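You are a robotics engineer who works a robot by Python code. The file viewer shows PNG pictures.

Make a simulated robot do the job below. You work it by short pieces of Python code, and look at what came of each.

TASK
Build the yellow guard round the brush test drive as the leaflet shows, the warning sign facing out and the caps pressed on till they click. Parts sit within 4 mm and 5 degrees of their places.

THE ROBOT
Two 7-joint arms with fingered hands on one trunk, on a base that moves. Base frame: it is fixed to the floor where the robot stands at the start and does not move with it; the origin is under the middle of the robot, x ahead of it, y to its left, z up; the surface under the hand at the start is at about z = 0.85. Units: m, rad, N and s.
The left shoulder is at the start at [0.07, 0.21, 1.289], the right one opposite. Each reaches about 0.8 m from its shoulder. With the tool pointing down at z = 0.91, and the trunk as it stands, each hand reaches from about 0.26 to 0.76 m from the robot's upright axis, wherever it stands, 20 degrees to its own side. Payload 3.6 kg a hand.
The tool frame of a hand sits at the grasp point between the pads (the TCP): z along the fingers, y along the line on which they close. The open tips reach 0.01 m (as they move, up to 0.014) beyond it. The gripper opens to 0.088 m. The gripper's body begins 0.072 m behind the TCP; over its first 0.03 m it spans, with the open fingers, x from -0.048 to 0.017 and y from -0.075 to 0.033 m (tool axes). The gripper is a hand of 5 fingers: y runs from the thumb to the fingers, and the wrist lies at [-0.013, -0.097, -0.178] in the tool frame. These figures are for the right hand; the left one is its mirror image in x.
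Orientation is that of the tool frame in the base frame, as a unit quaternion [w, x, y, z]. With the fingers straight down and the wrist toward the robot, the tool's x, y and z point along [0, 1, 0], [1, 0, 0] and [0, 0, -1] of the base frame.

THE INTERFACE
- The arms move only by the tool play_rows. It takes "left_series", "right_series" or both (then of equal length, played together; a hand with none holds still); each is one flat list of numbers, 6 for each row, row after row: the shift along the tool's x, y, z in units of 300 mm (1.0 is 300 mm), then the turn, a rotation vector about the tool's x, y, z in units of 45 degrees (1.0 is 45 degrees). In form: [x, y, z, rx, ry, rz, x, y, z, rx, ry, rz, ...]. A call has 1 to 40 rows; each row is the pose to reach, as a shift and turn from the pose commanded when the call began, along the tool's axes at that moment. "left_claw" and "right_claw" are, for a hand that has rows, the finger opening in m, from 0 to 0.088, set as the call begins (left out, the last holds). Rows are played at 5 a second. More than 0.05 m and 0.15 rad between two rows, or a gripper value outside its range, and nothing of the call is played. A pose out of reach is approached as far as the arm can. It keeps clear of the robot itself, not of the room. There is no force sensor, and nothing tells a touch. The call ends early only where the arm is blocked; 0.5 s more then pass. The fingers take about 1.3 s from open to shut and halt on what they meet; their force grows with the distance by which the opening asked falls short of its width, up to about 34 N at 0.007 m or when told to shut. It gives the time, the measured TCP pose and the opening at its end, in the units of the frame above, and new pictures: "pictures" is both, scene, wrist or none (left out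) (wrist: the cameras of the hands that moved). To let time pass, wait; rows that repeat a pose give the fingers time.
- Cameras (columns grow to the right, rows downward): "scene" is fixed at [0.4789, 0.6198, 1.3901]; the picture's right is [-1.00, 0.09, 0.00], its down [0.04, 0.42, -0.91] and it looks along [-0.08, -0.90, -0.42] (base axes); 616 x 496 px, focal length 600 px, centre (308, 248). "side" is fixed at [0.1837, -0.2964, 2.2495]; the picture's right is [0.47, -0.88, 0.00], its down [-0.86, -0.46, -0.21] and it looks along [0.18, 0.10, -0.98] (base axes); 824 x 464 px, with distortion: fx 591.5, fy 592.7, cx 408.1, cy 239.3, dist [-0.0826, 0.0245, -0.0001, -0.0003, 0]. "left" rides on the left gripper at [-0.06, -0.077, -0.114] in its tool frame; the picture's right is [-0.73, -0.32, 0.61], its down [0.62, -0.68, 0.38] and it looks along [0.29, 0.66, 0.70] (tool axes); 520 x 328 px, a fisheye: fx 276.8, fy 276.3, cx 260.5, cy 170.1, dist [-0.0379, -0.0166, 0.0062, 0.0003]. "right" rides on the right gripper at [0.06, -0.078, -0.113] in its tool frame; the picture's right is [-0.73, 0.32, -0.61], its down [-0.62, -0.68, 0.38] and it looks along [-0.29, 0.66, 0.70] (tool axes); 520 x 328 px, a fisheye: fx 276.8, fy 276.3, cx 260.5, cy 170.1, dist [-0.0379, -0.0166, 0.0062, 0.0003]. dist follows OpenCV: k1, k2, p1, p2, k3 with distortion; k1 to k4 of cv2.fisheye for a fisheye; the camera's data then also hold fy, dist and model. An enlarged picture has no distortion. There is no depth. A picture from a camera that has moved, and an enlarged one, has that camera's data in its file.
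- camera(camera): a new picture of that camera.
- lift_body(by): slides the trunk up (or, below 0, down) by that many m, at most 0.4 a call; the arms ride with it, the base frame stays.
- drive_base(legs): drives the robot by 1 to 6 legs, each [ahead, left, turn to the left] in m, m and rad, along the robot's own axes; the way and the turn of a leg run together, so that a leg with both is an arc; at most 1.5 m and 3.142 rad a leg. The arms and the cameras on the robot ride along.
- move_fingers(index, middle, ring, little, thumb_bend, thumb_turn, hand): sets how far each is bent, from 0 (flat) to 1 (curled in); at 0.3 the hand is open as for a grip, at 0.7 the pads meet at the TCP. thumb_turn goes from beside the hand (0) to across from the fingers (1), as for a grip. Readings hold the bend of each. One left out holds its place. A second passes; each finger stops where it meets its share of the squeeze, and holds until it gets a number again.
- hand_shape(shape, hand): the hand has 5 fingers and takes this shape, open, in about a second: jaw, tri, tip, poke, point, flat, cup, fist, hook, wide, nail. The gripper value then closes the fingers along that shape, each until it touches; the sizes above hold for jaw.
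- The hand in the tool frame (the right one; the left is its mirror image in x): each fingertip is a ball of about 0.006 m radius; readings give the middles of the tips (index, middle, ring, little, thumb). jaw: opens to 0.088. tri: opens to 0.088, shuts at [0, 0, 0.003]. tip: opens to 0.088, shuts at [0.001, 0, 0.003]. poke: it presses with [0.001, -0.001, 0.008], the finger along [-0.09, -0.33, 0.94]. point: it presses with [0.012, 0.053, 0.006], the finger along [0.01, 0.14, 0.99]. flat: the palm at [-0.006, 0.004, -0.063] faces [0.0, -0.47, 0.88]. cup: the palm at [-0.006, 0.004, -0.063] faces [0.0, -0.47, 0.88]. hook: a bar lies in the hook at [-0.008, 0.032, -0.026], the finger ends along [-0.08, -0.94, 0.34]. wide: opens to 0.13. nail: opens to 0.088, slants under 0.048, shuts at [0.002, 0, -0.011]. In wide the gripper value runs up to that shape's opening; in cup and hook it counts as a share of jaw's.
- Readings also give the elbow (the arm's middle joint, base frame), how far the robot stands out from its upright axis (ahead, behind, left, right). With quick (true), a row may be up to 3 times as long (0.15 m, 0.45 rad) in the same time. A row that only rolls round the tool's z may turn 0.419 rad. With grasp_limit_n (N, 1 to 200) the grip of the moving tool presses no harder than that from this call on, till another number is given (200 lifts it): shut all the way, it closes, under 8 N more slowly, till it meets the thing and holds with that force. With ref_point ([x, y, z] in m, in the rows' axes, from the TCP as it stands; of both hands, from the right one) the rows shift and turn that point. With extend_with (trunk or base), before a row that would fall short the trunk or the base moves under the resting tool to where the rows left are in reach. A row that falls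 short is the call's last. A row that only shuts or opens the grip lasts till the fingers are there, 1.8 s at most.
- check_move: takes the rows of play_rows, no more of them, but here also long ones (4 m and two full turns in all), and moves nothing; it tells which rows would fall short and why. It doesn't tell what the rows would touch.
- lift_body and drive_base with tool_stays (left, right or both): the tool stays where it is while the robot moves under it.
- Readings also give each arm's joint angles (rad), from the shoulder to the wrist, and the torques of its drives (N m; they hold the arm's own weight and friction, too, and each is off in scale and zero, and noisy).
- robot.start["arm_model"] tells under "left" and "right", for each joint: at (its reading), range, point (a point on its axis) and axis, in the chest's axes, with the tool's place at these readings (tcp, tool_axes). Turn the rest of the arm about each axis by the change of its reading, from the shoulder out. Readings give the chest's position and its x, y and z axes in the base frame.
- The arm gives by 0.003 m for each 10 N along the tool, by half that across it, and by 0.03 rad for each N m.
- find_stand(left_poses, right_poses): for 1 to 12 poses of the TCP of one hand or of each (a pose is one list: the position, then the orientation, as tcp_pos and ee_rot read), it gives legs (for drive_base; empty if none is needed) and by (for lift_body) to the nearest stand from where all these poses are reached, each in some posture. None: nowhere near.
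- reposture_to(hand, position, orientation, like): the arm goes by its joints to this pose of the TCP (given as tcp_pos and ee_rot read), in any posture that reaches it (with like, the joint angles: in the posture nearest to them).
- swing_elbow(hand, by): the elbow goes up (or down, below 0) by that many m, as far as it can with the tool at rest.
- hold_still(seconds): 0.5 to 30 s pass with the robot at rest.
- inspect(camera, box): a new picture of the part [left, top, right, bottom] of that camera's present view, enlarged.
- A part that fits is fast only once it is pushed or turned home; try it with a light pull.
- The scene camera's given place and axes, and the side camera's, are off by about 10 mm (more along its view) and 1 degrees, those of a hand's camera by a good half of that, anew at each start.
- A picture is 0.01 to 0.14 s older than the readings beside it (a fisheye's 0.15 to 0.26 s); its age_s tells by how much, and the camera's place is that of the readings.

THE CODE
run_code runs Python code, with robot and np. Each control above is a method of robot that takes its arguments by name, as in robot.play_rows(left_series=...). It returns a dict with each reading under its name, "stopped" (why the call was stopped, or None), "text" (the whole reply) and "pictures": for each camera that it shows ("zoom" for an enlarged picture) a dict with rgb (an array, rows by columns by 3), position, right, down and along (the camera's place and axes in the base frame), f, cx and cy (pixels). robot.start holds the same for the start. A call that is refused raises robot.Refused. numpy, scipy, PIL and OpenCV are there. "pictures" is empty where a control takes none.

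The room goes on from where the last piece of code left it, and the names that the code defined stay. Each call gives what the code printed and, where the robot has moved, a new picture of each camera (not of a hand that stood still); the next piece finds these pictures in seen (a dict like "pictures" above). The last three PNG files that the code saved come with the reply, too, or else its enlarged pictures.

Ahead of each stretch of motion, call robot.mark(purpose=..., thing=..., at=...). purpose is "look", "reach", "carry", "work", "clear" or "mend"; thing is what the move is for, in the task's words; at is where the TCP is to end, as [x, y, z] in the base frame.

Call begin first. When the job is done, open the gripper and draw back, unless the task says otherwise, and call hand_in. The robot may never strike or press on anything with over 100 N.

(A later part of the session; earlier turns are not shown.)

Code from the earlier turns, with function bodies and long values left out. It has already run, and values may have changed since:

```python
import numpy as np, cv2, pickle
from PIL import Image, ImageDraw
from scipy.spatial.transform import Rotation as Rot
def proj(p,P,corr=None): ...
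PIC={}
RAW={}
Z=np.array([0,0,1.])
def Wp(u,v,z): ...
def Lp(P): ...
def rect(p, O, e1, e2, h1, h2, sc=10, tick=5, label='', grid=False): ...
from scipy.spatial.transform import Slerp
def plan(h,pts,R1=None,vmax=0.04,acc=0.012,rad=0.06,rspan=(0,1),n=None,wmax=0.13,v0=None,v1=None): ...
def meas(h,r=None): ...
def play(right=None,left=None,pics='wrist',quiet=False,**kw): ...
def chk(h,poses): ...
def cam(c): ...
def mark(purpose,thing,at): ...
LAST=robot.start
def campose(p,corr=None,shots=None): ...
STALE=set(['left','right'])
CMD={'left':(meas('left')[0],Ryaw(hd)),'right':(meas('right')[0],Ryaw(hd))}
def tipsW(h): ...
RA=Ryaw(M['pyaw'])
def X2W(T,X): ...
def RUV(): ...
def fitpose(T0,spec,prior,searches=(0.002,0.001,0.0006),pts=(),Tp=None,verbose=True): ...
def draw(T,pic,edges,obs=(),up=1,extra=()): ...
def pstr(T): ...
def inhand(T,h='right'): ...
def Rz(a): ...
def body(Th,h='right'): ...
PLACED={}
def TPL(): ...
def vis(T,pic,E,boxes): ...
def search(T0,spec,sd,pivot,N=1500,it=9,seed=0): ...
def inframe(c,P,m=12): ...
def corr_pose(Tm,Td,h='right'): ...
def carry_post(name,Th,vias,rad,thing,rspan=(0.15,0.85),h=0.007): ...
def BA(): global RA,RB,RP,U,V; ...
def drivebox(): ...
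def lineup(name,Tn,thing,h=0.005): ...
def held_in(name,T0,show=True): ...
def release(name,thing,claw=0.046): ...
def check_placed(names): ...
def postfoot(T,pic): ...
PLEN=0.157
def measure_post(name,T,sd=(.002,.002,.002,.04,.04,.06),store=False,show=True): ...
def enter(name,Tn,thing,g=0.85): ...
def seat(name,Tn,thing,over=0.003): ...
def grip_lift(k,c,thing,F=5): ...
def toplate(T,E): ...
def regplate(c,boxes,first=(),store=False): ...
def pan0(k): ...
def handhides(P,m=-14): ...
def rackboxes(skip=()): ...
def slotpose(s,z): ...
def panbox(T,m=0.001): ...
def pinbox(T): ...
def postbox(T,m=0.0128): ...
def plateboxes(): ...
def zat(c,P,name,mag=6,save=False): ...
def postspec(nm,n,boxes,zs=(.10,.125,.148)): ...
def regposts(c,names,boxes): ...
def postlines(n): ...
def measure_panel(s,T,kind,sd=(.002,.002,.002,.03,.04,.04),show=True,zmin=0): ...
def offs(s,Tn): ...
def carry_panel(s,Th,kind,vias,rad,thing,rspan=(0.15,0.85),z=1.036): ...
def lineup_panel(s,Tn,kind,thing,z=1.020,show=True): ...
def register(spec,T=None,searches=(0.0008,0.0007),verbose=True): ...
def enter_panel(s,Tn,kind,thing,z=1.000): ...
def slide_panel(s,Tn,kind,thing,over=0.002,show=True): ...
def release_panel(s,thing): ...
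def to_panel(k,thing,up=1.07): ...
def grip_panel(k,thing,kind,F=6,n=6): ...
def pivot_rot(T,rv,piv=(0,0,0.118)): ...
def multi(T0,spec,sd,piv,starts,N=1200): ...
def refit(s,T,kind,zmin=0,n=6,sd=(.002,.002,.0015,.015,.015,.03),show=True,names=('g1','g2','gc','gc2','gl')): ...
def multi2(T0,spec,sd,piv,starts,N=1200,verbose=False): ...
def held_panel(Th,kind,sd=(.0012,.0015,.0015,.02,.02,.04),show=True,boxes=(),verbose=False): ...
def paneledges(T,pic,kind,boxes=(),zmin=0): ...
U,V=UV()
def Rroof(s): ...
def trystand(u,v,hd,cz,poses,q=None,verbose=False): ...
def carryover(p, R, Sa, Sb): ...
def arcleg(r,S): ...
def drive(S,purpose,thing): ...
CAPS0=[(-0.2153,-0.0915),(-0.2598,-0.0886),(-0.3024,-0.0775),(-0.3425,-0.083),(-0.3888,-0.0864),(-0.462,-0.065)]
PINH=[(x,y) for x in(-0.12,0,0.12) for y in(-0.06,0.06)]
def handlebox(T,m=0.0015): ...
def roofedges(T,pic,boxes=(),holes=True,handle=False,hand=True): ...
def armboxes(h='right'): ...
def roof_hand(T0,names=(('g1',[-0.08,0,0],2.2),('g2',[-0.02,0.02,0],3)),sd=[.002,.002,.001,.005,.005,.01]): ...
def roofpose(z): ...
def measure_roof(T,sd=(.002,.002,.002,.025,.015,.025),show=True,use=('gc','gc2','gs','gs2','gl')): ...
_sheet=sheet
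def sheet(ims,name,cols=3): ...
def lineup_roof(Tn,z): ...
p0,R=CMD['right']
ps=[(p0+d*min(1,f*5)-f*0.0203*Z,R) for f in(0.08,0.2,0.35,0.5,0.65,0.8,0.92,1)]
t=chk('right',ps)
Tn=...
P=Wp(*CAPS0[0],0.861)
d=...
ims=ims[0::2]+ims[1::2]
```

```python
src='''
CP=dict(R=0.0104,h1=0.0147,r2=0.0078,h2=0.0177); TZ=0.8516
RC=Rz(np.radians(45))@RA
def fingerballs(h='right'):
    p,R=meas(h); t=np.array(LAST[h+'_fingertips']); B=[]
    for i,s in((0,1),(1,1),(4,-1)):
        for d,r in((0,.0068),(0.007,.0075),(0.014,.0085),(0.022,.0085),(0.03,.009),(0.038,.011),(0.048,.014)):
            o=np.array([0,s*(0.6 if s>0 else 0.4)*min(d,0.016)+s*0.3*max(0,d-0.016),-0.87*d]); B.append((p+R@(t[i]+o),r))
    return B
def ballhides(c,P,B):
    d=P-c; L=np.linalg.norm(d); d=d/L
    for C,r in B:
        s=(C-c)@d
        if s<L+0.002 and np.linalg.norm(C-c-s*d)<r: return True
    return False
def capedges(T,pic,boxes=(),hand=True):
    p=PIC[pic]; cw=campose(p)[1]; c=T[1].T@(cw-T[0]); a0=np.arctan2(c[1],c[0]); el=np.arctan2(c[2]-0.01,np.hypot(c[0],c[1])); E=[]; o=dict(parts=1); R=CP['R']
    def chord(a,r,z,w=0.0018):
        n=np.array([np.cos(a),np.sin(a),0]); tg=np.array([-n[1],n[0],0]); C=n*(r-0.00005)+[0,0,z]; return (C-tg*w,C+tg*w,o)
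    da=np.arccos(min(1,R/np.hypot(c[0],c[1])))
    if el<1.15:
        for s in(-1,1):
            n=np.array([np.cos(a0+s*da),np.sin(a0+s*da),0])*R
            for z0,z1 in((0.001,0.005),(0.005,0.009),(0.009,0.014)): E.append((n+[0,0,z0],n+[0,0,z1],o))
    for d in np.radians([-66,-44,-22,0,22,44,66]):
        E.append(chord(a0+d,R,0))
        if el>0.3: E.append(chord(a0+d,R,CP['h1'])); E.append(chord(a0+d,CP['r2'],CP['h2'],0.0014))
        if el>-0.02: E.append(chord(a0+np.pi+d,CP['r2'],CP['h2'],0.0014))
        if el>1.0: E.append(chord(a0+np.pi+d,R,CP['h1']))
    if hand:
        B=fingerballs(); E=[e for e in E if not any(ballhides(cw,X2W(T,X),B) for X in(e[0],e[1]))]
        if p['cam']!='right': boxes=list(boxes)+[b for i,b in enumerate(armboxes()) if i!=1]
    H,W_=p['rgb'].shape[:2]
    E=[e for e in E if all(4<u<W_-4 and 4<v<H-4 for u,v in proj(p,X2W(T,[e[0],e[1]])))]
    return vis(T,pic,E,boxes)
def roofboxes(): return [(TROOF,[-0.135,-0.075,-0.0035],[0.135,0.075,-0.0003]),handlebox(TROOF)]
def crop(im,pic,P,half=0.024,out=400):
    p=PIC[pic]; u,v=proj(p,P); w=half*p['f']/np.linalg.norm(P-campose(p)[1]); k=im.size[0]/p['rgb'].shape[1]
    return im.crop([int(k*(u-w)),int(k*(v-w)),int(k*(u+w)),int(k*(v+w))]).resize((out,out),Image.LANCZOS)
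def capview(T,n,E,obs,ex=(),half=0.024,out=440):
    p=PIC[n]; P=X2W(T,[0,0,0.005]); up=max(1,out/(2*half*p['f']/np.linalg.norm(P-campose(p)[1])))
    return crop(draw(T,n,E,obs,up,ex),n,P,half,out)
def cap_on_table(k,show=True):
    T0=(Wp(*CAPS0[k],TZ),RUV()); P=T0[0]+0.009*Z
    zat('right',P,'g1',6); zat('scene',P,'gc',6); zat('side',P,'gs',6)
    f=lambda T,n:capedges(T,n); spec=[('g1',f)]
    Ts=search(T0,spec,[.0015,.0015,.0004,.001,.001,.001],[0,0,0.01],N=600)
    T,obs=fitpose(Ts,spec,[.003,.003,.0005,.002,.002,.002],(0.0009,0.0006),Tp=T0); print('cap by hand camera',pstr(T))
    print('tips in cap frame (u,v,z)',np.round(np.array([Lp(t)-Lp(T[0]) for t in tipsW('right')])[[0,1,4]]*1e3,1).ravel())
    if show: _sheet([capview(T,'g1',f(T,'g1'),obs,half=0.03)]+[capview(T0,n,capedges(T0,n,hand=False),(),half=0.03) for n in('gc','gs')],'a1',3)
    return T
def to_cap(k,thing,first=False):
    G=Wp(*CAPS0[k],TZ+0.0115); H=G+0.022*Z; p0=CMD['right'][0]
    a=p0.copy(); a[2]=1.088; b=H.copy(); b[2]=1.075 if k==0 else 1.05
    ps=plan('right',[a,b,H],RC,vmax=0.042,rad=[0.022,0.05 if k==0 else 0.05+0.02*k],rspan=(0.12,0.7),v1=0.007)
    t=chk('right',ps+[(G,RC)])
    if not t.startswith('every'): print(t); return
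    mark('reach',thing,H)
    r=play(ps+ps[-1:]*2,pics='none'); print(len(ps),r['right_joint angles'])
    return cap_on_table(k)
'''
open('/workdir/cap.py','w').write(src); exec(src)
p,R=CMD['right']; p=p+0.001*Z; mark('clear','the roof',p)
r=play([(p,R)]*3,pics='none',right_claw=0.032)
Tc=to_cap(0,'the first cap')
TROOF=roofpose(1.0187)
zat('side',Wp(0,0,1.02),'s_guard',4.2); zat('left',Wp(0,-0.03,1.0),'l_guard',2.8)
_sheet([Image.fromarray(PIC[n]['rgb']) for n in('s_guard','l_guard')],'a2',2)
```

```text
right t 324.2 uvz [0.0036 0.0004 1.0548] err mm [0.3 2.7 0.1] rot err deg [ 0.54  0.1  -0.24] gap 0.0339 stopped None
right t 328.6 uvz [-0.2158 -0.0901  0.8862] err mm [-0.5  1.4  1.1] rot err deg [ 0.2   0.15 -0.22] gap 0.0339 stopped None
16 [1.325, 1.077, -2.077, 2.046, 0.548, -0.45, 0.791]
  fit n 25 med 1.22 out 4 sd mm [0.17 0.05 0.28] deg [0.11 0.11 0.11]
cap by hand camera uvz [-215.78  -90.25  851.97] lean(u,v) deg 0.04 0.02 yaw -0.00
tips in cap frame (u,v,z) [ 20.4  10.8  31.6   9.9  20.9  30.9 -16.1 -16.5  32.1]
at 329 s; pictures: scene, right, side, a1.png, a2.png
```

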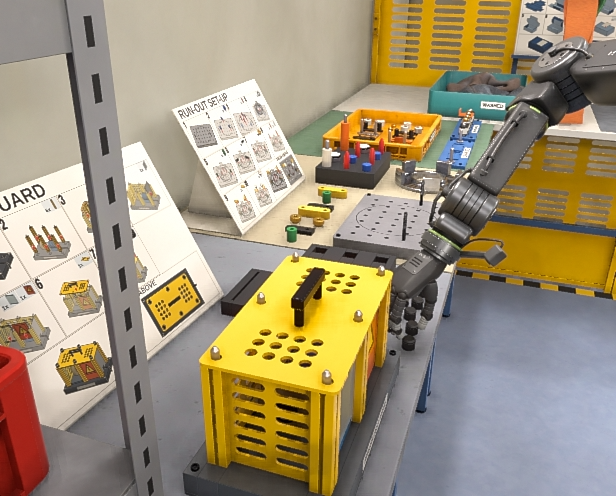

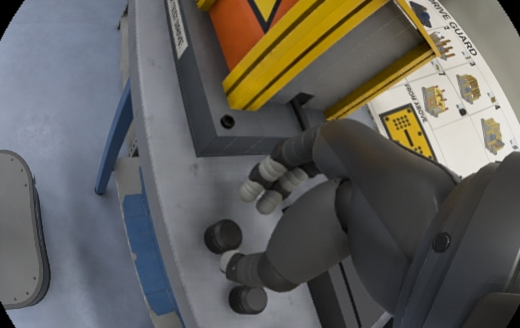

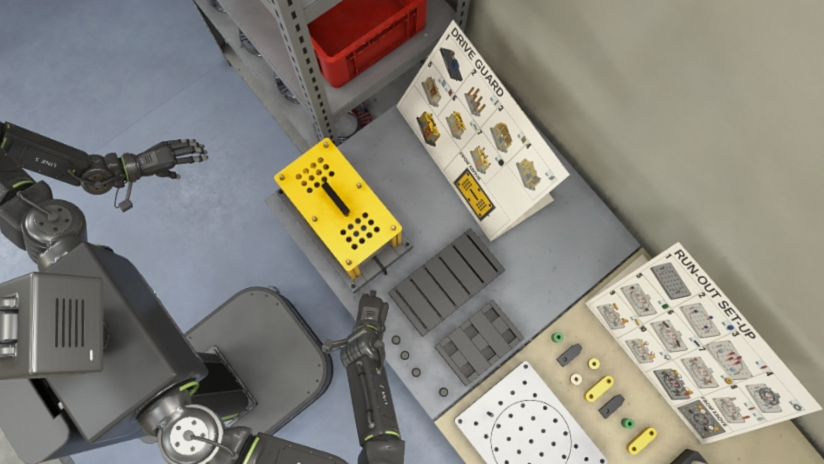

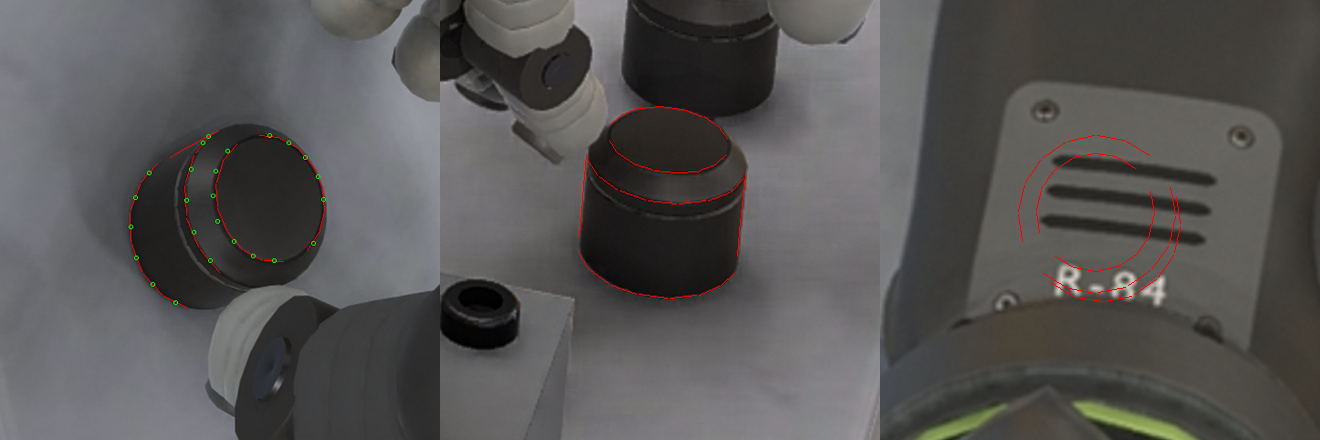

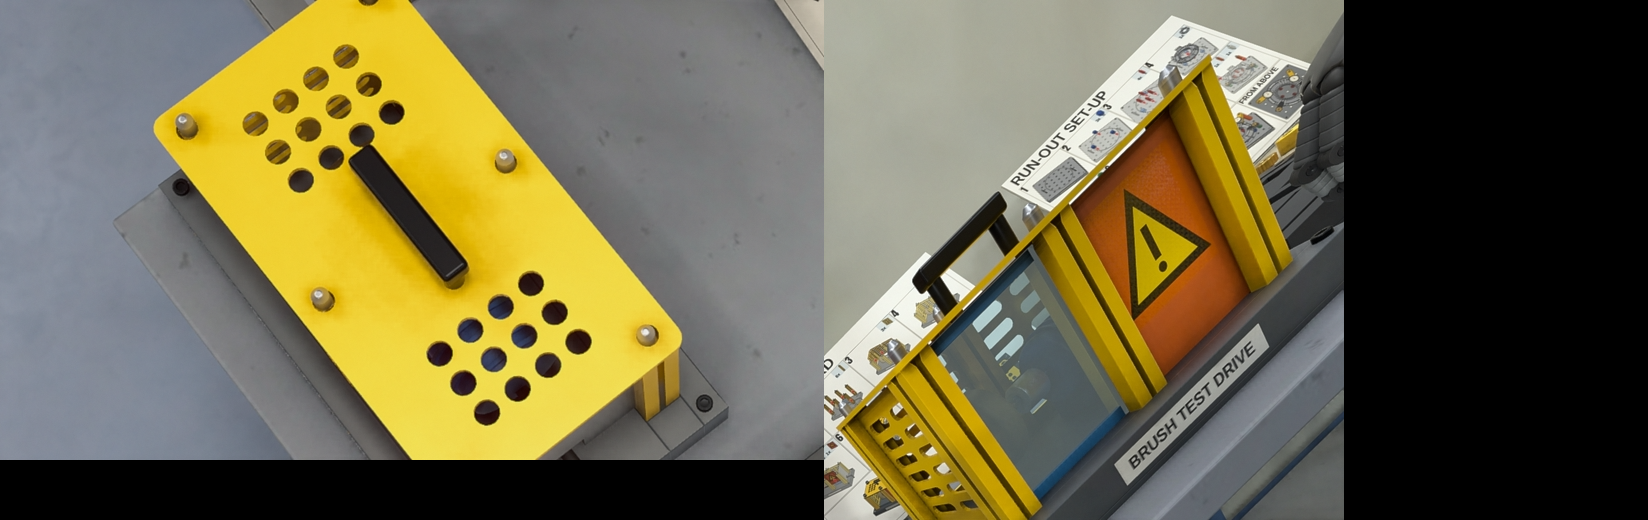

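```python
src='''
def pinedges(T,pic):
    p=PIC[pic]; cw=campose(p)[1]; c=T[1].T@(cw-T[0]); a0=np.arctan2(c[1],c[0]); E=[]; o=dict(parts=1); el=np.arctan2(c[2],np.hypot(c[0],c[1]))
    for s in(-1,1):
        n=np.array([np.cos(a0+s*np.pi/2),np.sin(a0+s*np.pi/2),0])*0.0045
        if el<1.1:
            for z0,z1 in((0.001,0.004),(0.004,0.0075)): E.append((n+[0,0,z0],n+[0,0,z1],o))
    if el>1.1:
        for d in np.radians([-75,-45,-15,15,45,75]):
            a=a0+np.pi+d; n=np.array([np.cos(a),np.sin(a),0]); tg=np.array([-n[1],n[0],0]); C=n*0.0045+[0,0,0.0082]; E.append((C-tg*0.001,C+tg*0.001,o))
    return E
PINS={}
def measure_pins(names,show=True):
    ims=[]
    for n in names:
        P=X2W(PLACED[n],[0,0,PLEN]); P[2]=1.0187; T0=(PINS.get(n,P),RUV()); zat('side',P+0.01*Z,'gs',6); zat('scene',P+0.005*Z,'gc',6)
        spec=[(m,pinedges) for m in('gs','gc')]
        T,obs=fitpose(T0,spec,[.002,.002,.0001,.001,.001,.001],(0.0012,0.0007),verbose=False); PINS[n]=T[0]; print(n,np.round(Lp(T[0])*1e3,1),len(obs),end='; ')
        ims+=[capview(T,m,pinedges(T,m),obs,half=0.012,out=220) for m in('gs','gc')]
    print()
    if show: _sheet(ims[0::2]+ims[1::2],'a2',len(names))
def grip_cap(Tc,thing,F=20,ztip=0.009):
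    p,R=CMD['right']; t=tipsW('right'); mid=((t[0]+t[1])/2+t[4])/2+0.0008*R[:,1]
    G=p+(Tc[0]+ztip*Z-mid); G[2]=p[2]+(TZ+ztip+0.0002-mid[2])
    mark('reach',thing,G)
    ps=plan('right',[G],R,vmax=0.009,acc=0.003)
    r=play(ps+ps[-1:],pics='none')
    if np.abs(meas('right')[0]-G).max()>0.0035: print('NOT THERE'); return
    r=play([(G,R)]*3,pics='none',right_claw=0.0,grasp_limit_n=F); print(np.array(r['right_fingertips'])[[0,1,4]].ravel())
    return held_cap((Tc[0],RUV()),('g1','gc'))
def held_cap(T0,names=('g1','gc'),sd=(.0012,.0012,.001,.03,.03,.001),boxes=(),show=True,ex=(),prior=(.003,.003,.003,.05,.05,.001)):
    P=X2W(T0,[0,0,0.007]); C=dict(g1='right',gc='scene',gl='left',gs='side')
    for n in names: zat(C[n],P,n,6 if n!='gl' else 8)
    f=lambda T,n:capedges(T,n,boxes); spec=[(n,f) for n in names]
    Ts=search(T0,spec,sd,[0,0,0.009],N=900)
    T,obs=fitpose(Ts,spec,prior,(0.0008,0.0006),Tp=(Ts[0],T0[1])); print('cap',pstr(T))
    print('tips in cap frame (u,v,z)',np.round(np.array([Lp(t)-Lp(T[0]) for t in tipsW('right')])[[0,1,4]]*1e3,1).ravel())
    if show: _sheet([capview(T,n,f(T,n),obs,ex) for n in names],'a1',4)
    return T
'''
open('/workdir/cap2.py','w').write(src); exec(src)
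measure_pins(['BL','BM','BR','FL','FM','FR'])
T=grip_cap(Tc,'the first cap')
```

```text
BL [ 120.6   59.9 1018.7] 10; BM [   0.9   60.5 1018.7] 8; BR [-119.6   60.1 1018.7] 10; FL [ 120.3  -60.  1018.7] 10; FM [   0.4  -60.1 1018.7] 9; FR [-119.3  -59.6 1018.7] 9; 
right t 330.1 uvz [-0.2163 -0.0898  0.8621] err mm [-0.9  2.  -0.1] rot err deg [ 0.2   0.15 -0.22] gap 0.0339 stopped None
right t 332.1 uvz [-0.2163 -0.0897  0.8622] err mm [-0.9  2.1 -0. ] rot err deg [ 0.2   0.15 -0.22] gap 0.0123 stopped None
[ 0.0082  0.0104  0.0033 -0.0074  0.0103  0.0028  0.0005 -0.0148  0.0017]
  fit n 34 med 0.61 out 8 sd mm [0.07 0.07 0.09] deg [0.28 0.34 0.06]
cap uvz [-215.34  -92.42  852.34] lean(u,v) deg 0.03 1.97 yaw -0.00
tips in cap frame (u,v,z) [ 12.2   4.3   6.6   1.1  15.3   7.  -11.   -8.1   8.2]
at 332 s; pictures: scene, right, side, a2.png, a1.png
```

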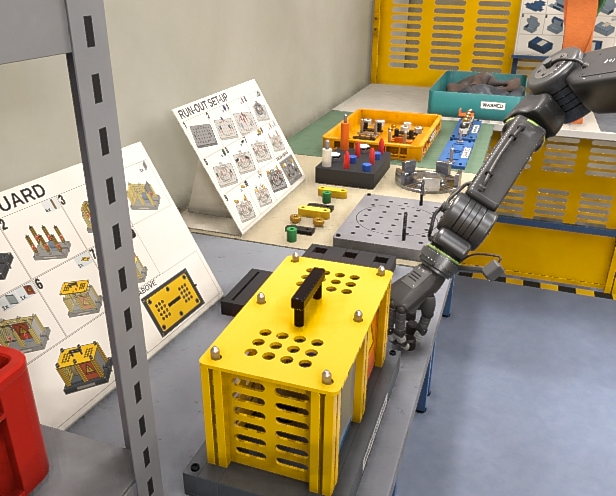

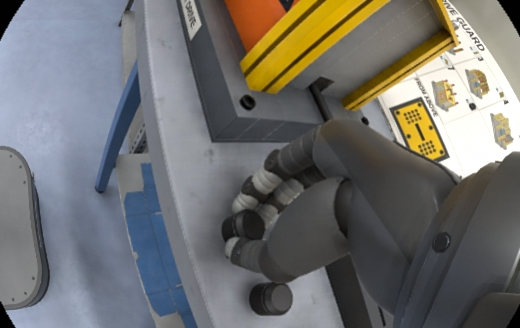

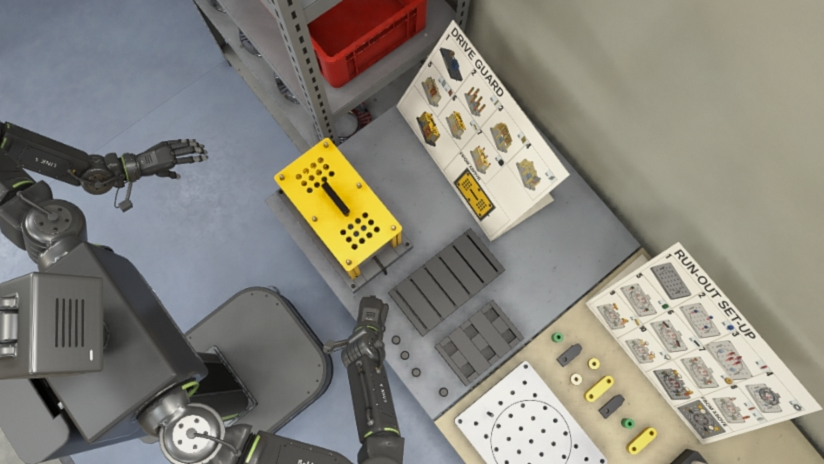

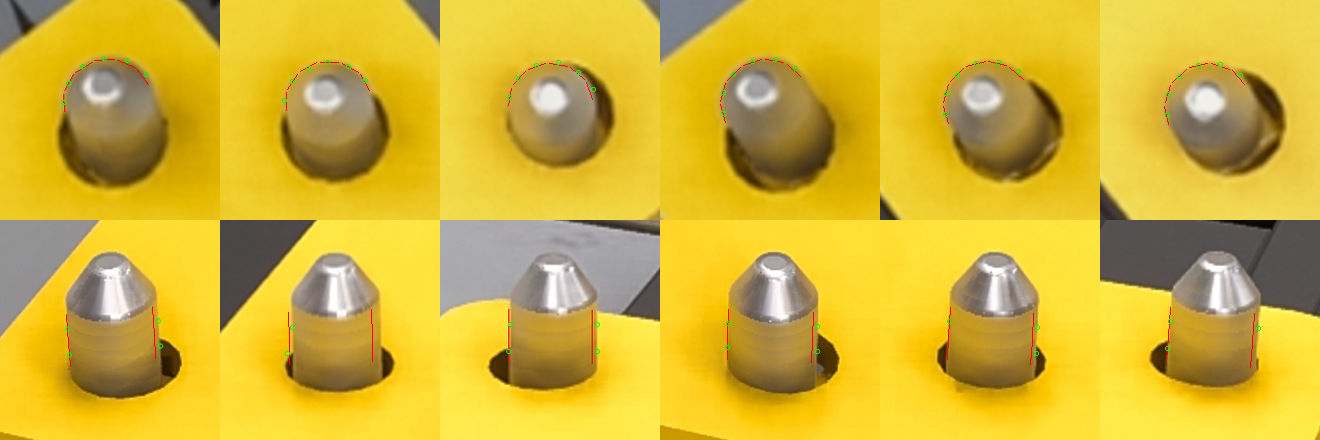

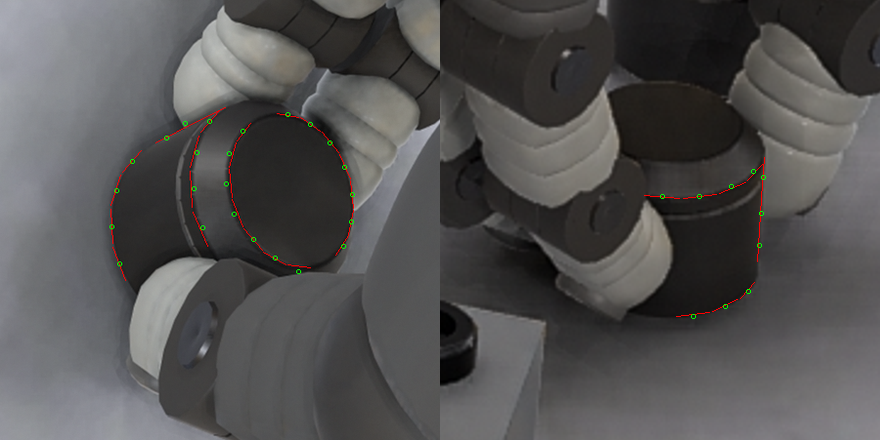

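```python
src='''
def pinlines(n):
    P=PINS[n]; an=np.linspace(0,2*np.pi,25); c=lambda r,z:P+np.stack([r*np.cos(an),r*np.sin(an),np.full(25,z)],1)
    return [c(0.0018,0.0128),c(0.0104,0.0)]
def capoff(T,n):
    d=Lp(T[0])-Lp(PINS[n]); print('  cap bottom minus pin foot (u,v,z) mm',np.round(d*1e3,2),' top',np.round((Lp(X2W(T,[0,0,CP['h2']]))-Lp(PINS[n]))*1e3,2)); return d
def capboxes(): return [((PINS[n],RUV()),[-0.008,-0.008,0],[0.008,0.008,0.018]) for n in CAPPED]
CAPPED=[]
def measure_cap(n,T0,sd=(.0012,.0012,.0012,.03,.03,.001),names=('g1','gc','gl')):
    bx=plateboxes(); regposts('left',list(PLACED),bx+roofboxes())
    T=held_cap(T0,names,sd,roofboxes()+[b for b,m in zip(capboxes(),CAPPED) if m!=n],True,pinlines(n)); capoff(T,n); return T
def carry_cap(n,T,thing,k=0,z=0.0175):
    Th=inhand(T); p0,R=CMD['right']; pm,Rm=meas('right'); B=PINS[n]+z*Z
    pt=B-Rm@Th[0]-0.0010*V+0.0005*U; dz=pt[2]-B[2]
    a=p0.copy(); a[2]=(1.052 if n[1]=='R' else 1.070)+dz; b=pt.copy(); b[2]=a[2]
    ps=plan('right',[a,b,pt],R,vmax=0.042,rad=[0.05+0.02*k,0.03],v1=0.006)
    t=chk('right',ps+[(pt-0.025*Z,R)])
    if not t.startswith('every'): print(t); return
    mark('carry',thing,pt)
    r=play(ps+ps[-1:]*3,pics='none'); print(len(ps),np.array(r['right_fingertips'])[[0,1,4]].ravel(),r['right_joint torques'])
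    return measure_cap(n,body(Th))
'''
open('/workdir/cap3.py','w').write(src); exec(src)
for n in PINS: PINS[n]=PINS[n]-0.0003*U
T=(T[0],RUV()@Rot.from_rotvec([0,0.01,0]).as_matrix())
Tn=carry_cap('BR',T,'the first cap')
```

```text
right t 335.8 uvz [-0.1218  0.0637  1.0443] err mm [-1.5  1.9 -1.8] rot err deg [ 0.2   0.15 -0.22] gap 0.0105 stopped None
14 [ 0.0072  0.0107  0.0022 -0.0101  0.0082  0.0023 -0.0019 -0.0123  0.0016] [11.53, 0.21, 9.23, -1.34, 0.05, 0.67, 0.04]
  reg left 56 of 60 mm [-0.8  0.9 -0.8] deg [ 0.02 -0.12  0.03] med 0.24
  fit n 31 med 0.72 out 5 sd mm [0.11 0.11 0.09] deg [0.37 0.27 0.06]
cap uvz [-120.93   64.78 1035.88] lean(u,v) deg 0.67 2.45 yaw -0.01
tips in cap frame (u,v,z) [ 11.8   1.5   6.2  -2.3  11.9   6.1 -10.9  -8.4   6.8]
  cap bottom minus pin foot (u,v,z) mm [-1.07  4.71 17.15]  top [-0.86  5.47 34.83]
at 336 s; pictures: scene, right, side, a1.png
```

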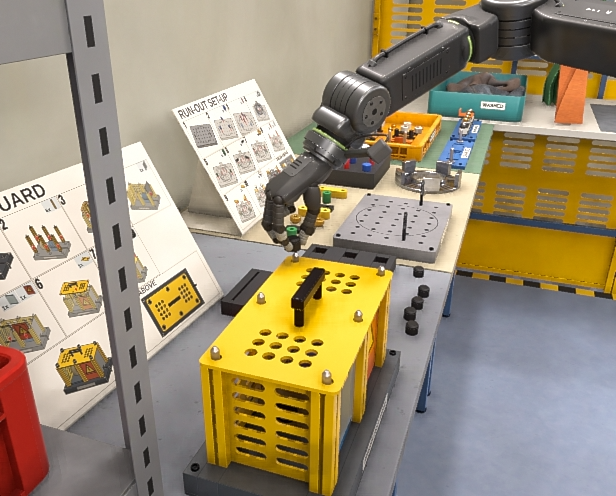

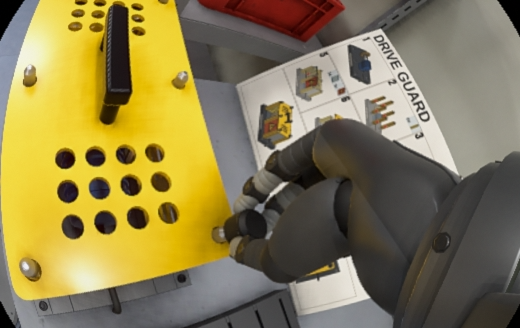

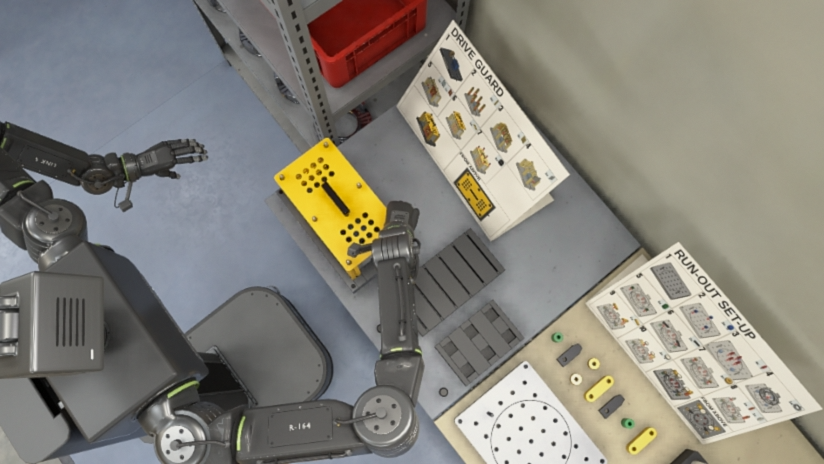

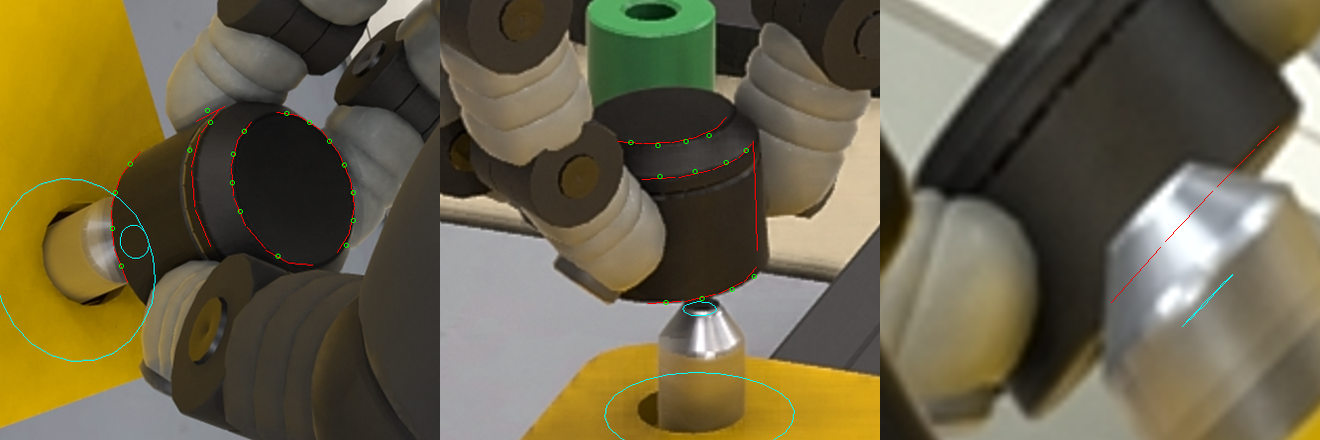

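```python
Tr,obs=fitpose(roofpose(1.0187),[('s_guard',lambda T,n:roofedges(T,n,hand=False))],[.002,.002,.0002,.002,.002,.02],(0.0015,0.0008)); print(pstr(Tr)); TROOF=Tr
src='''
def regright():
    c=campose(RAW['right'])[1] if 'right' not in STALE else (cam('right'),STALE.discard('right'),campose(RAW['right'])[1])[2]
    sp=[]; cand=[[x,y,0] for x in(-0.085,0.085) for y in(-0.015,0.015)]+[[x,y,0] for x,y in PINH]
    cand=[X for X in cand if inframe('right',X2W(TROOF,X),-15) and not handhides(X2W(TROOF,X),-5)]
    cand.sort(key=lambda X:np.linalg.norm(X2W(TROOF,X)-meas('right')[0]))
    B=fingerballs(); pb=[((PINS[n],RUV()),[-0.012,-0.012,-0.004],[0.012,0.012,0.02]) for n in PINS]
    for i,X in enumerate(cand[:4]):
        nm='rr%d'%i; zat('right',X2W(TROOF,X),nm,4)
        E=[e for e in roofedges(TROOF,nm,pb) if not any(ballhides(c,X2W(TROOF,Y),B) for Y in e[:2])]; sp.append((nm,E))
    obs=register(sp,T=TROOF,searches=(0.0025,0.0012,0.0007)); return sp,obs
def measure_cap(n,T0,sd=(.0012,.0012,.0012,.03,.03,.001),names=('g1','gc','gl')):
    bx=plateboxes(); regposts('left',list(PLACED),bx+roofboxes()); regright()
    pb=[((PINS[m],RUV()),[-0.0045,-0.0045,0],[0.0045,0.0045,0.012]) for m in PINS if m!=n]
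    T=held_cap(T0,names,sd,roofboxes()+pb+[b for b,m in zip(capboxes(),CAPPED) if m!=n],True,pinlines(n)); capoff(T,n); return T
'''
open('/workdir/cap4.py','w').write(src); exec(src)
sp,obs=regright(); _sheet([draw(TROOF,n,E,obs) for n,E in sp[:3]],'a2',3)
Tn=measure_cap('BR',(Tn[0]-0.001*V,RUV()))
```

```text
fit n 176 med 0.78 out 4 sd mm [0.07 0.04 0.2 ] deg [0.11 0.09 0.03]
uvz [  -0.21    0.27 1018.67] lean(u,v) deg 0.15 -0.05 yaw -89.43
  reg right 139 of 142 mm [ 0.2  0.5 -0.4] deg [-0.09 -0.06 -0.18] med 0.43
  reg left 47 of 51 mm [-0.8  0.8 -0.8] deg [-0.03 -0.07 -0.02] med 0.27
  reg right 145 of 145 mm [ 0.2  0.5 -0.4] deg [-0.08 -0.06 -0.16] med 0.43
  fit n 34 med 1.05 out 7 sd mm [0.11 0.1  0.1 ] deg [0.36 0.26 0.06]
cap uvz [-121.77   64.6  1035.7 ] lean(u,v) deg 1.16 2.68 yaw -0.03
tips in cap frame (u,v,z) [ 12.6   1.6   6.4  -1.4  12.1   6.3 -10.   -8.3   7. ]
  cap bottom minus pin foot (u,v,z) mm [-1.91  4.54 16.97]  top [-1.55  5.36 34.64]
at 336 s; pictures: a2.png, a1.png
```

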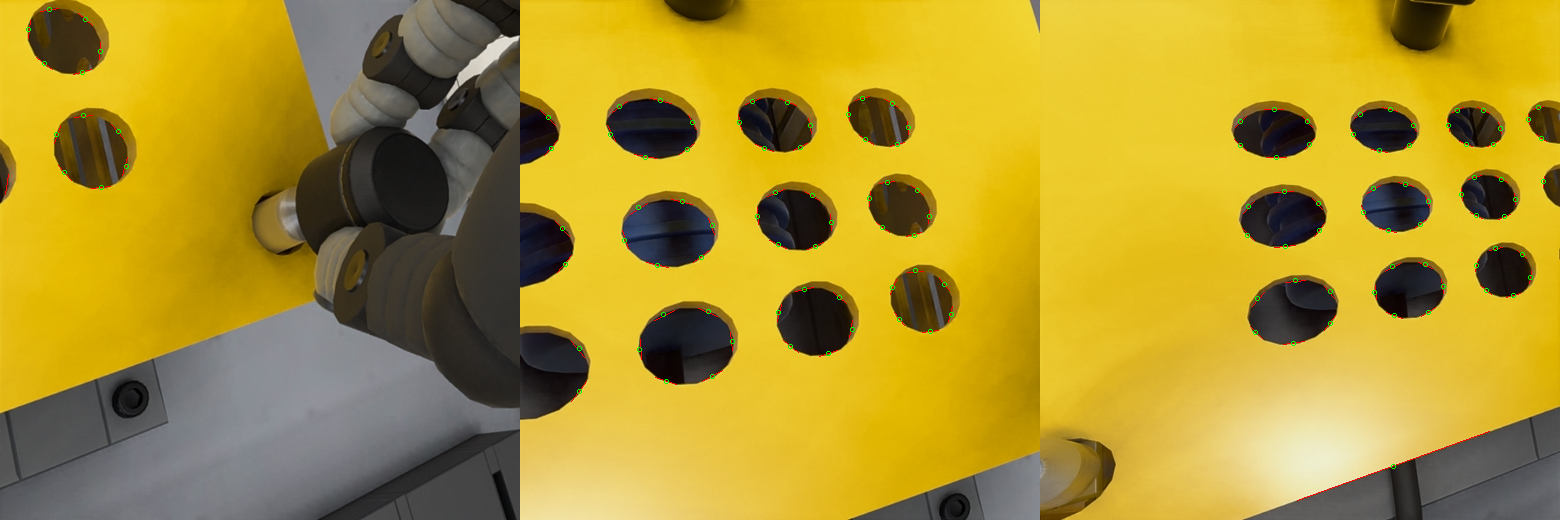

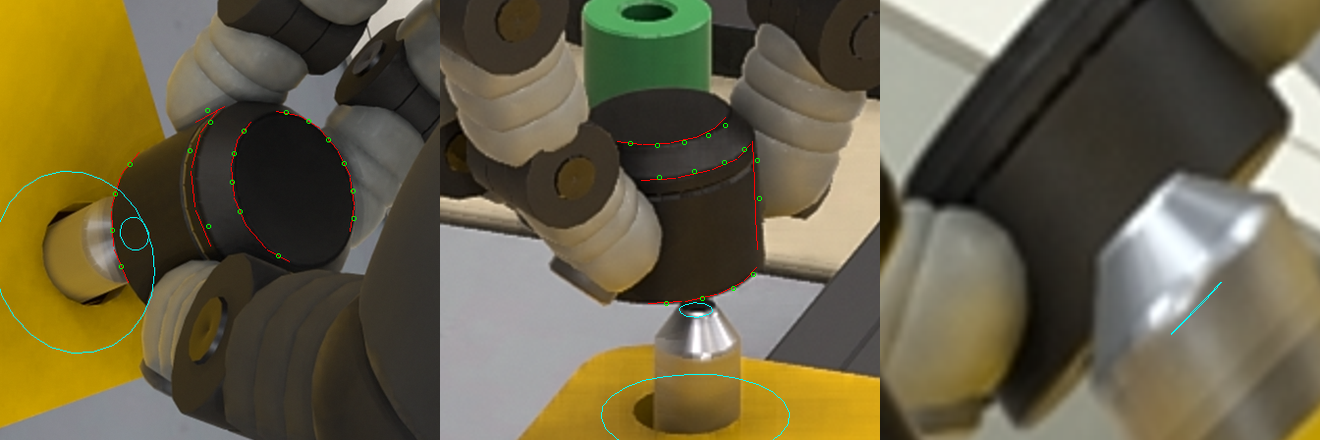

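```python
def leanR(lu,lv): return Rot.from_rotvec(np.cross(Z,np.radians(lu)*U+np.radians(lv)*V)).as_matrix()@RUV()
Tn=(PINS['BR']-0.0018*U+0.0036*V+0.017*Z,leanR(1.0,3.0)); print(pstr(Tn))
def lower_cap(n,Tn,thing,z=0.0):
    Td=(PINS[n]+z*Z,RUV()); Tm=(Tn[0],Rot.align_vectors([Tn[1][:,2]],[Z])[0].as_matrix()@RUV())
    p,R=corr_pose(Tm,Td); dz=Tn[0][2]-Td[0][2]; p0,R0_=CMD['right']; Rh=Slerp([0,1],Rot.from_matrix([R0_,R]))
    top=p+dz*Z; zs=np.linspace(0.0145,z,max(4,int(round((0.0145-z)/0.003))+1))
    ps=[(p0+0.6*(top-p0),Rh(0.6).as_matrix()),(top-0.001*Z,R)]+[(p+(zz-z)*Z,R) for zz in zs]
    mark('work',thing,p)
    r=play(ps+ps[-1:]*2,pics='none'); print(np.array(r['right_fingertips'])[[0,1,4]].ravel(),r['right_joint torques'])
    return Td
Td=lower_cap('BR',Tn,'the first cap')
Tn=measure_cap('BR',(Td[0]+0.002*Z,RUV()),(.0008,.0008,.002,.02,.02,.001))
```

```text
uvz [-121.66   63.66 1035.73] lean(u,v) deg 1.00 3.00 yaw -0.03
right t 338.4 uvz [-0.1195  0.061   1.0294] err mm [-0.8  3.3  0.4] rot err deg [ 0.25  0.02 -0.7 ] gap 0.011 stopped None
[ 0.0072  0.0092  0.0035 -0.0065  0.0078  0.0028  0.0022 -0.0136  0.0025] [9.22, -1.91, 7.28, 1.62, 0.51, 0.76, 0.06]
  reg left 36 of 51 mm [-0.  -0.  -0.8] deg [-0.12 -0.18 -0.1 ] med 0.29
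  reg right 123 of 127 mm [3.4 2.  1.7] deg [ 0.28 -0.3  -0.46] med 0.45
  fit n 21 med 0.87 out 5 sd mm [0.2  0.15 0.13] deg [0.54 0.51 0.06]
cap uvz [-117.87   61.48 1018.9 ] lean(u,v) deg 0.01 -3.27 yaw 0.00
tips in cap frame (u,v,z) [ 10.    1.2   7.3  -0.8   9.7   8.2  -9.5 -11.6   7.3]
  cap bottom minus pin foot (u,v,z) mm [1.99 1.41 0.17]  top [ 1.99  0.41 17.84]
at 338 s; pictures: scene, right, side, a1.png
```

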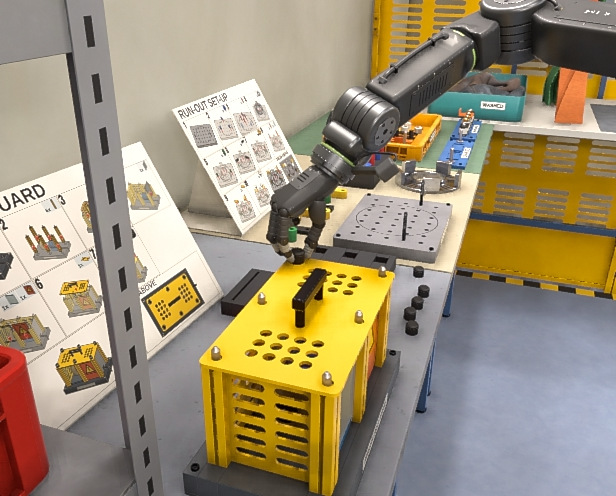

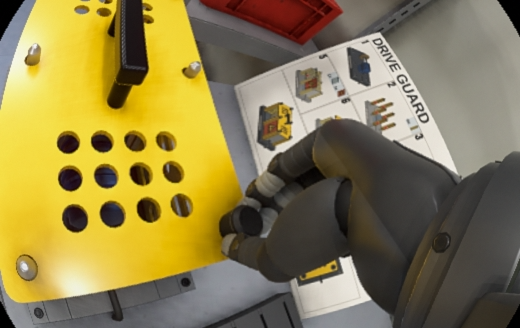

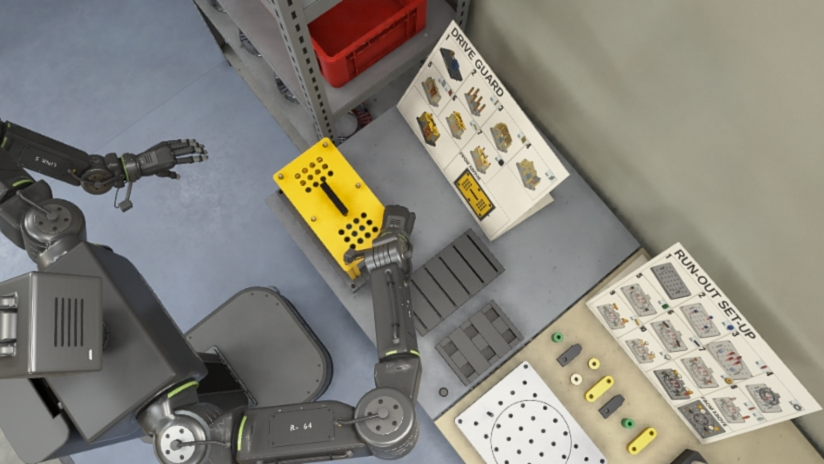

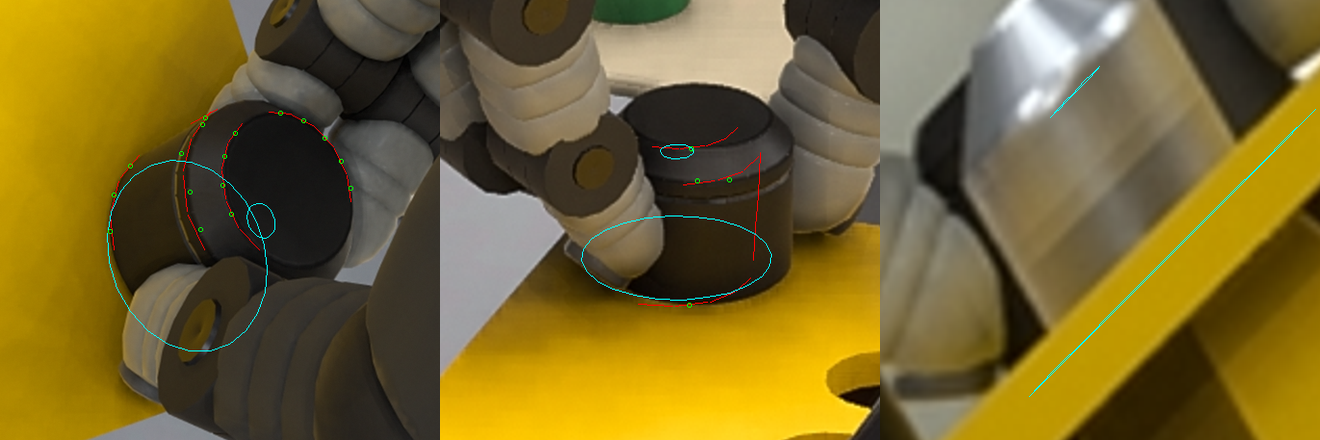

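```python
def fit_roof(T0=None,show=False):
    T0=TROOF if T0 is None else T0
    zat('scene',X2W(T0,[-0.07,0,0]),'rc',3.2); zat('scene',X2W(T0,[0.075,0,0]),'rc2',4.5); zat('side',X2W(T0,[-0.07,0,0]),'rs',5.5); zat('side',X2W(T0,[0.07,0,0]),'rs2',5.5)
    pb=[((PINS[n],RUV()),[-0.013,-0.013,-0.004],[0.013,0.013,0.02]) for n in PINS]
    f=lambda T,n:roofedges(T,n,pb); spec=[(n,f) for n in('rc','rc2','rs','rs2')]
    Ts=search(T0,spec,[.0015,.0015,.0008,.004,.004,.008],[0,0,0],N=900)
    T,obs=fitpose(Ts,spec,[.003,.003,.003,.02,.02,.03],(0.001,0.0007),verbose=False); print('roof',pstr(T),len(obs))
    if show: sheet([draw(T,n,f(T,n),obs) for n,_ in spec],'a3')
    return T
TROOF0=TROOF
Tr=fit_roof(); print('shift at BR',np.round((Lp(X2W(Tr,[0.12,0.06,0]))-Lp(X2W(TROOF0,[0.12,0.06,0])))*1e3,2),Lp(X2W(Tr,[0.12,0.06,0])))
P=PINS['BR']; zat('scene',P+0.006*Z,'gc',6); zat('left',P+0.006*Z,'gl',6)
_sheet([crop(Image.fromarray(PIC['gc']['rgb']),'gc',P+0.006*Z,0.028,800),crop(Image.fromarray(PIC['gl']['rgb']),'gl',P+0.006*Z,0.035,800)],'a1',2)
```

```text
roof uvz [   1.55   -2.05 1019.3 ] lean(u,v) deg -0.08 -0.17 yaw -89.96 251
shift at BR [ 1.2  -3.43  0.29] [-0.1184  0.058   1.0193]
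at 338 s; pictures: a1.png
```

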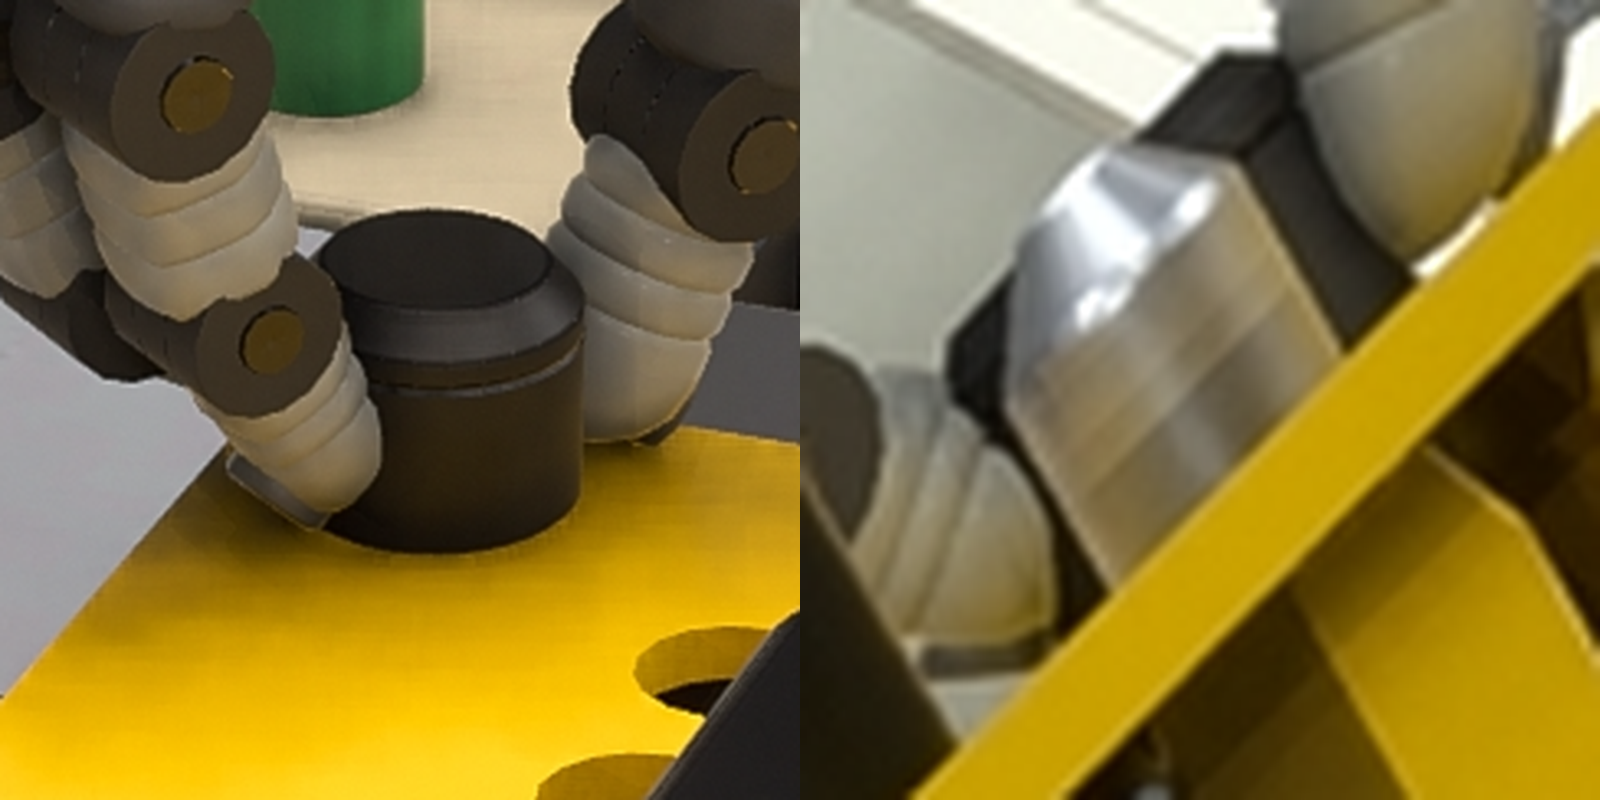

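```python
def capz(n,du=None,show=True,name='a1'):
    # height of the cap on pin n from the scene camera, its place along the view taken from the roof
    Tr=fit_roof(); h=min(PINH,key=lambda h:np.linalg.norm(X2W(Tr,[h[0],h[1],0])-PINS[n])); Hh=X2W(Tr,[h[0],h[1],0])
    T0=(Hh+0.0005*Z,RUV()); P=Hh+0.008*Z; zat('scene',P,'gc',6); zat('left',P,'gl',8); zat('side',P,'gs',6)
    regposts('left',list(PLACED),plateboxes()+roofboxes())
    pb=[((PINS[m],RUV()),[-0.006,-0.006,0],[0.006,0.006,0.014]) for m in PINS if m!=n]+[b for b,m in zip(capboxes(),CAPPED) if m!=n]+[handlebox(Tr)]
    f=lambda T,m:capedges(T,m,pb); spec=[(m,f) for m in('gc','gs')]
    Ts=search(T0,spec,[.001,.0004,.0012,.01,.01,.001],[0,0,0.009],N=900)
    T,obs=fitpose(Ts,spec,[.002,.0004,.003,.02,.02,.001],(0.0008,0.0006),Tp=T0,verbose=False)
    print('cap',pstr(T),'over the hole (u,v,z)',np.round((Lp(T[0])-Lp(Hh))*1e3,2),len(obs))
    if show: _sheet([capview(T,'gc',f(T,'gc'),obs),capview(T,'gl',capedges(T,'gl',hand=False),()),capview(T,'gs',f(T,'gs'),obs)],name,3)
    return T
Tb=capz('BR',name='a2')
p0,R=CMD['right']; d=-0.0012*U+0.0020*V
ps=[(p0+d*f-g*0.005*Z,R) for f,g in((0.6,0.1),(1,0.4),(1,0.7),(1,1))]
mark('work','the first cap',ps[-1][0])
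r=play(ps+ps[-1:],pics='none'); print(np.array(r['right_fingertips'])[[0,1,4]].ravel(),r['right_joint torques'])
Tb=capz('BR')
```

```text
roof uvz [   1.55   -2.05 1019.3 ] lean(u,v) deg -0.08 -0.17 yaw -89.96 251
  reg left 35 of 51 mm [-0.1  0.1 -0.7] deg [-0.11 -0.15 -0.11] med 0.24
cap uvz [-118.44   57.31 1019.42] lean(u,v) deg 0.87 -0.84 yaw 0.01 over the hole (u,v,z) [-0.02 -0.72  0.1 ] 20
right t 339.6 uvz [-0.121   0.0631  1.0276] err mm [-1.1  3.4  3.6] rot err deg [-0.02  0.2  -0.44] gap 0.0105 stopped None
[ 0.0081  0.0072  0.0012 -0.0053  0.0091  0.0023 -0.0031 -0.0127  0.0013] [6.66, -0.62, 3.93, 1.06, 0.38, -0.26, 0.06]
roof uvz [   0.06   -0.46 1018.98] lean(u,v) deg 0.00 0.06 yaw -89.57 256
  reg left 47 of 51 mm [-0.2  0.2 -1.7] deg [-0.09 -0.24 -0.08] med 0.27
cap uvz [-119.54   60.01 1019.19] lean(u,v) deg 0.49 -1.06 yaw 0.00 over the hole (u,v,z) [-0.05 -0.42  0.27] 15
at 340 s; pictures: scene, side, a2.png, a1.png
```

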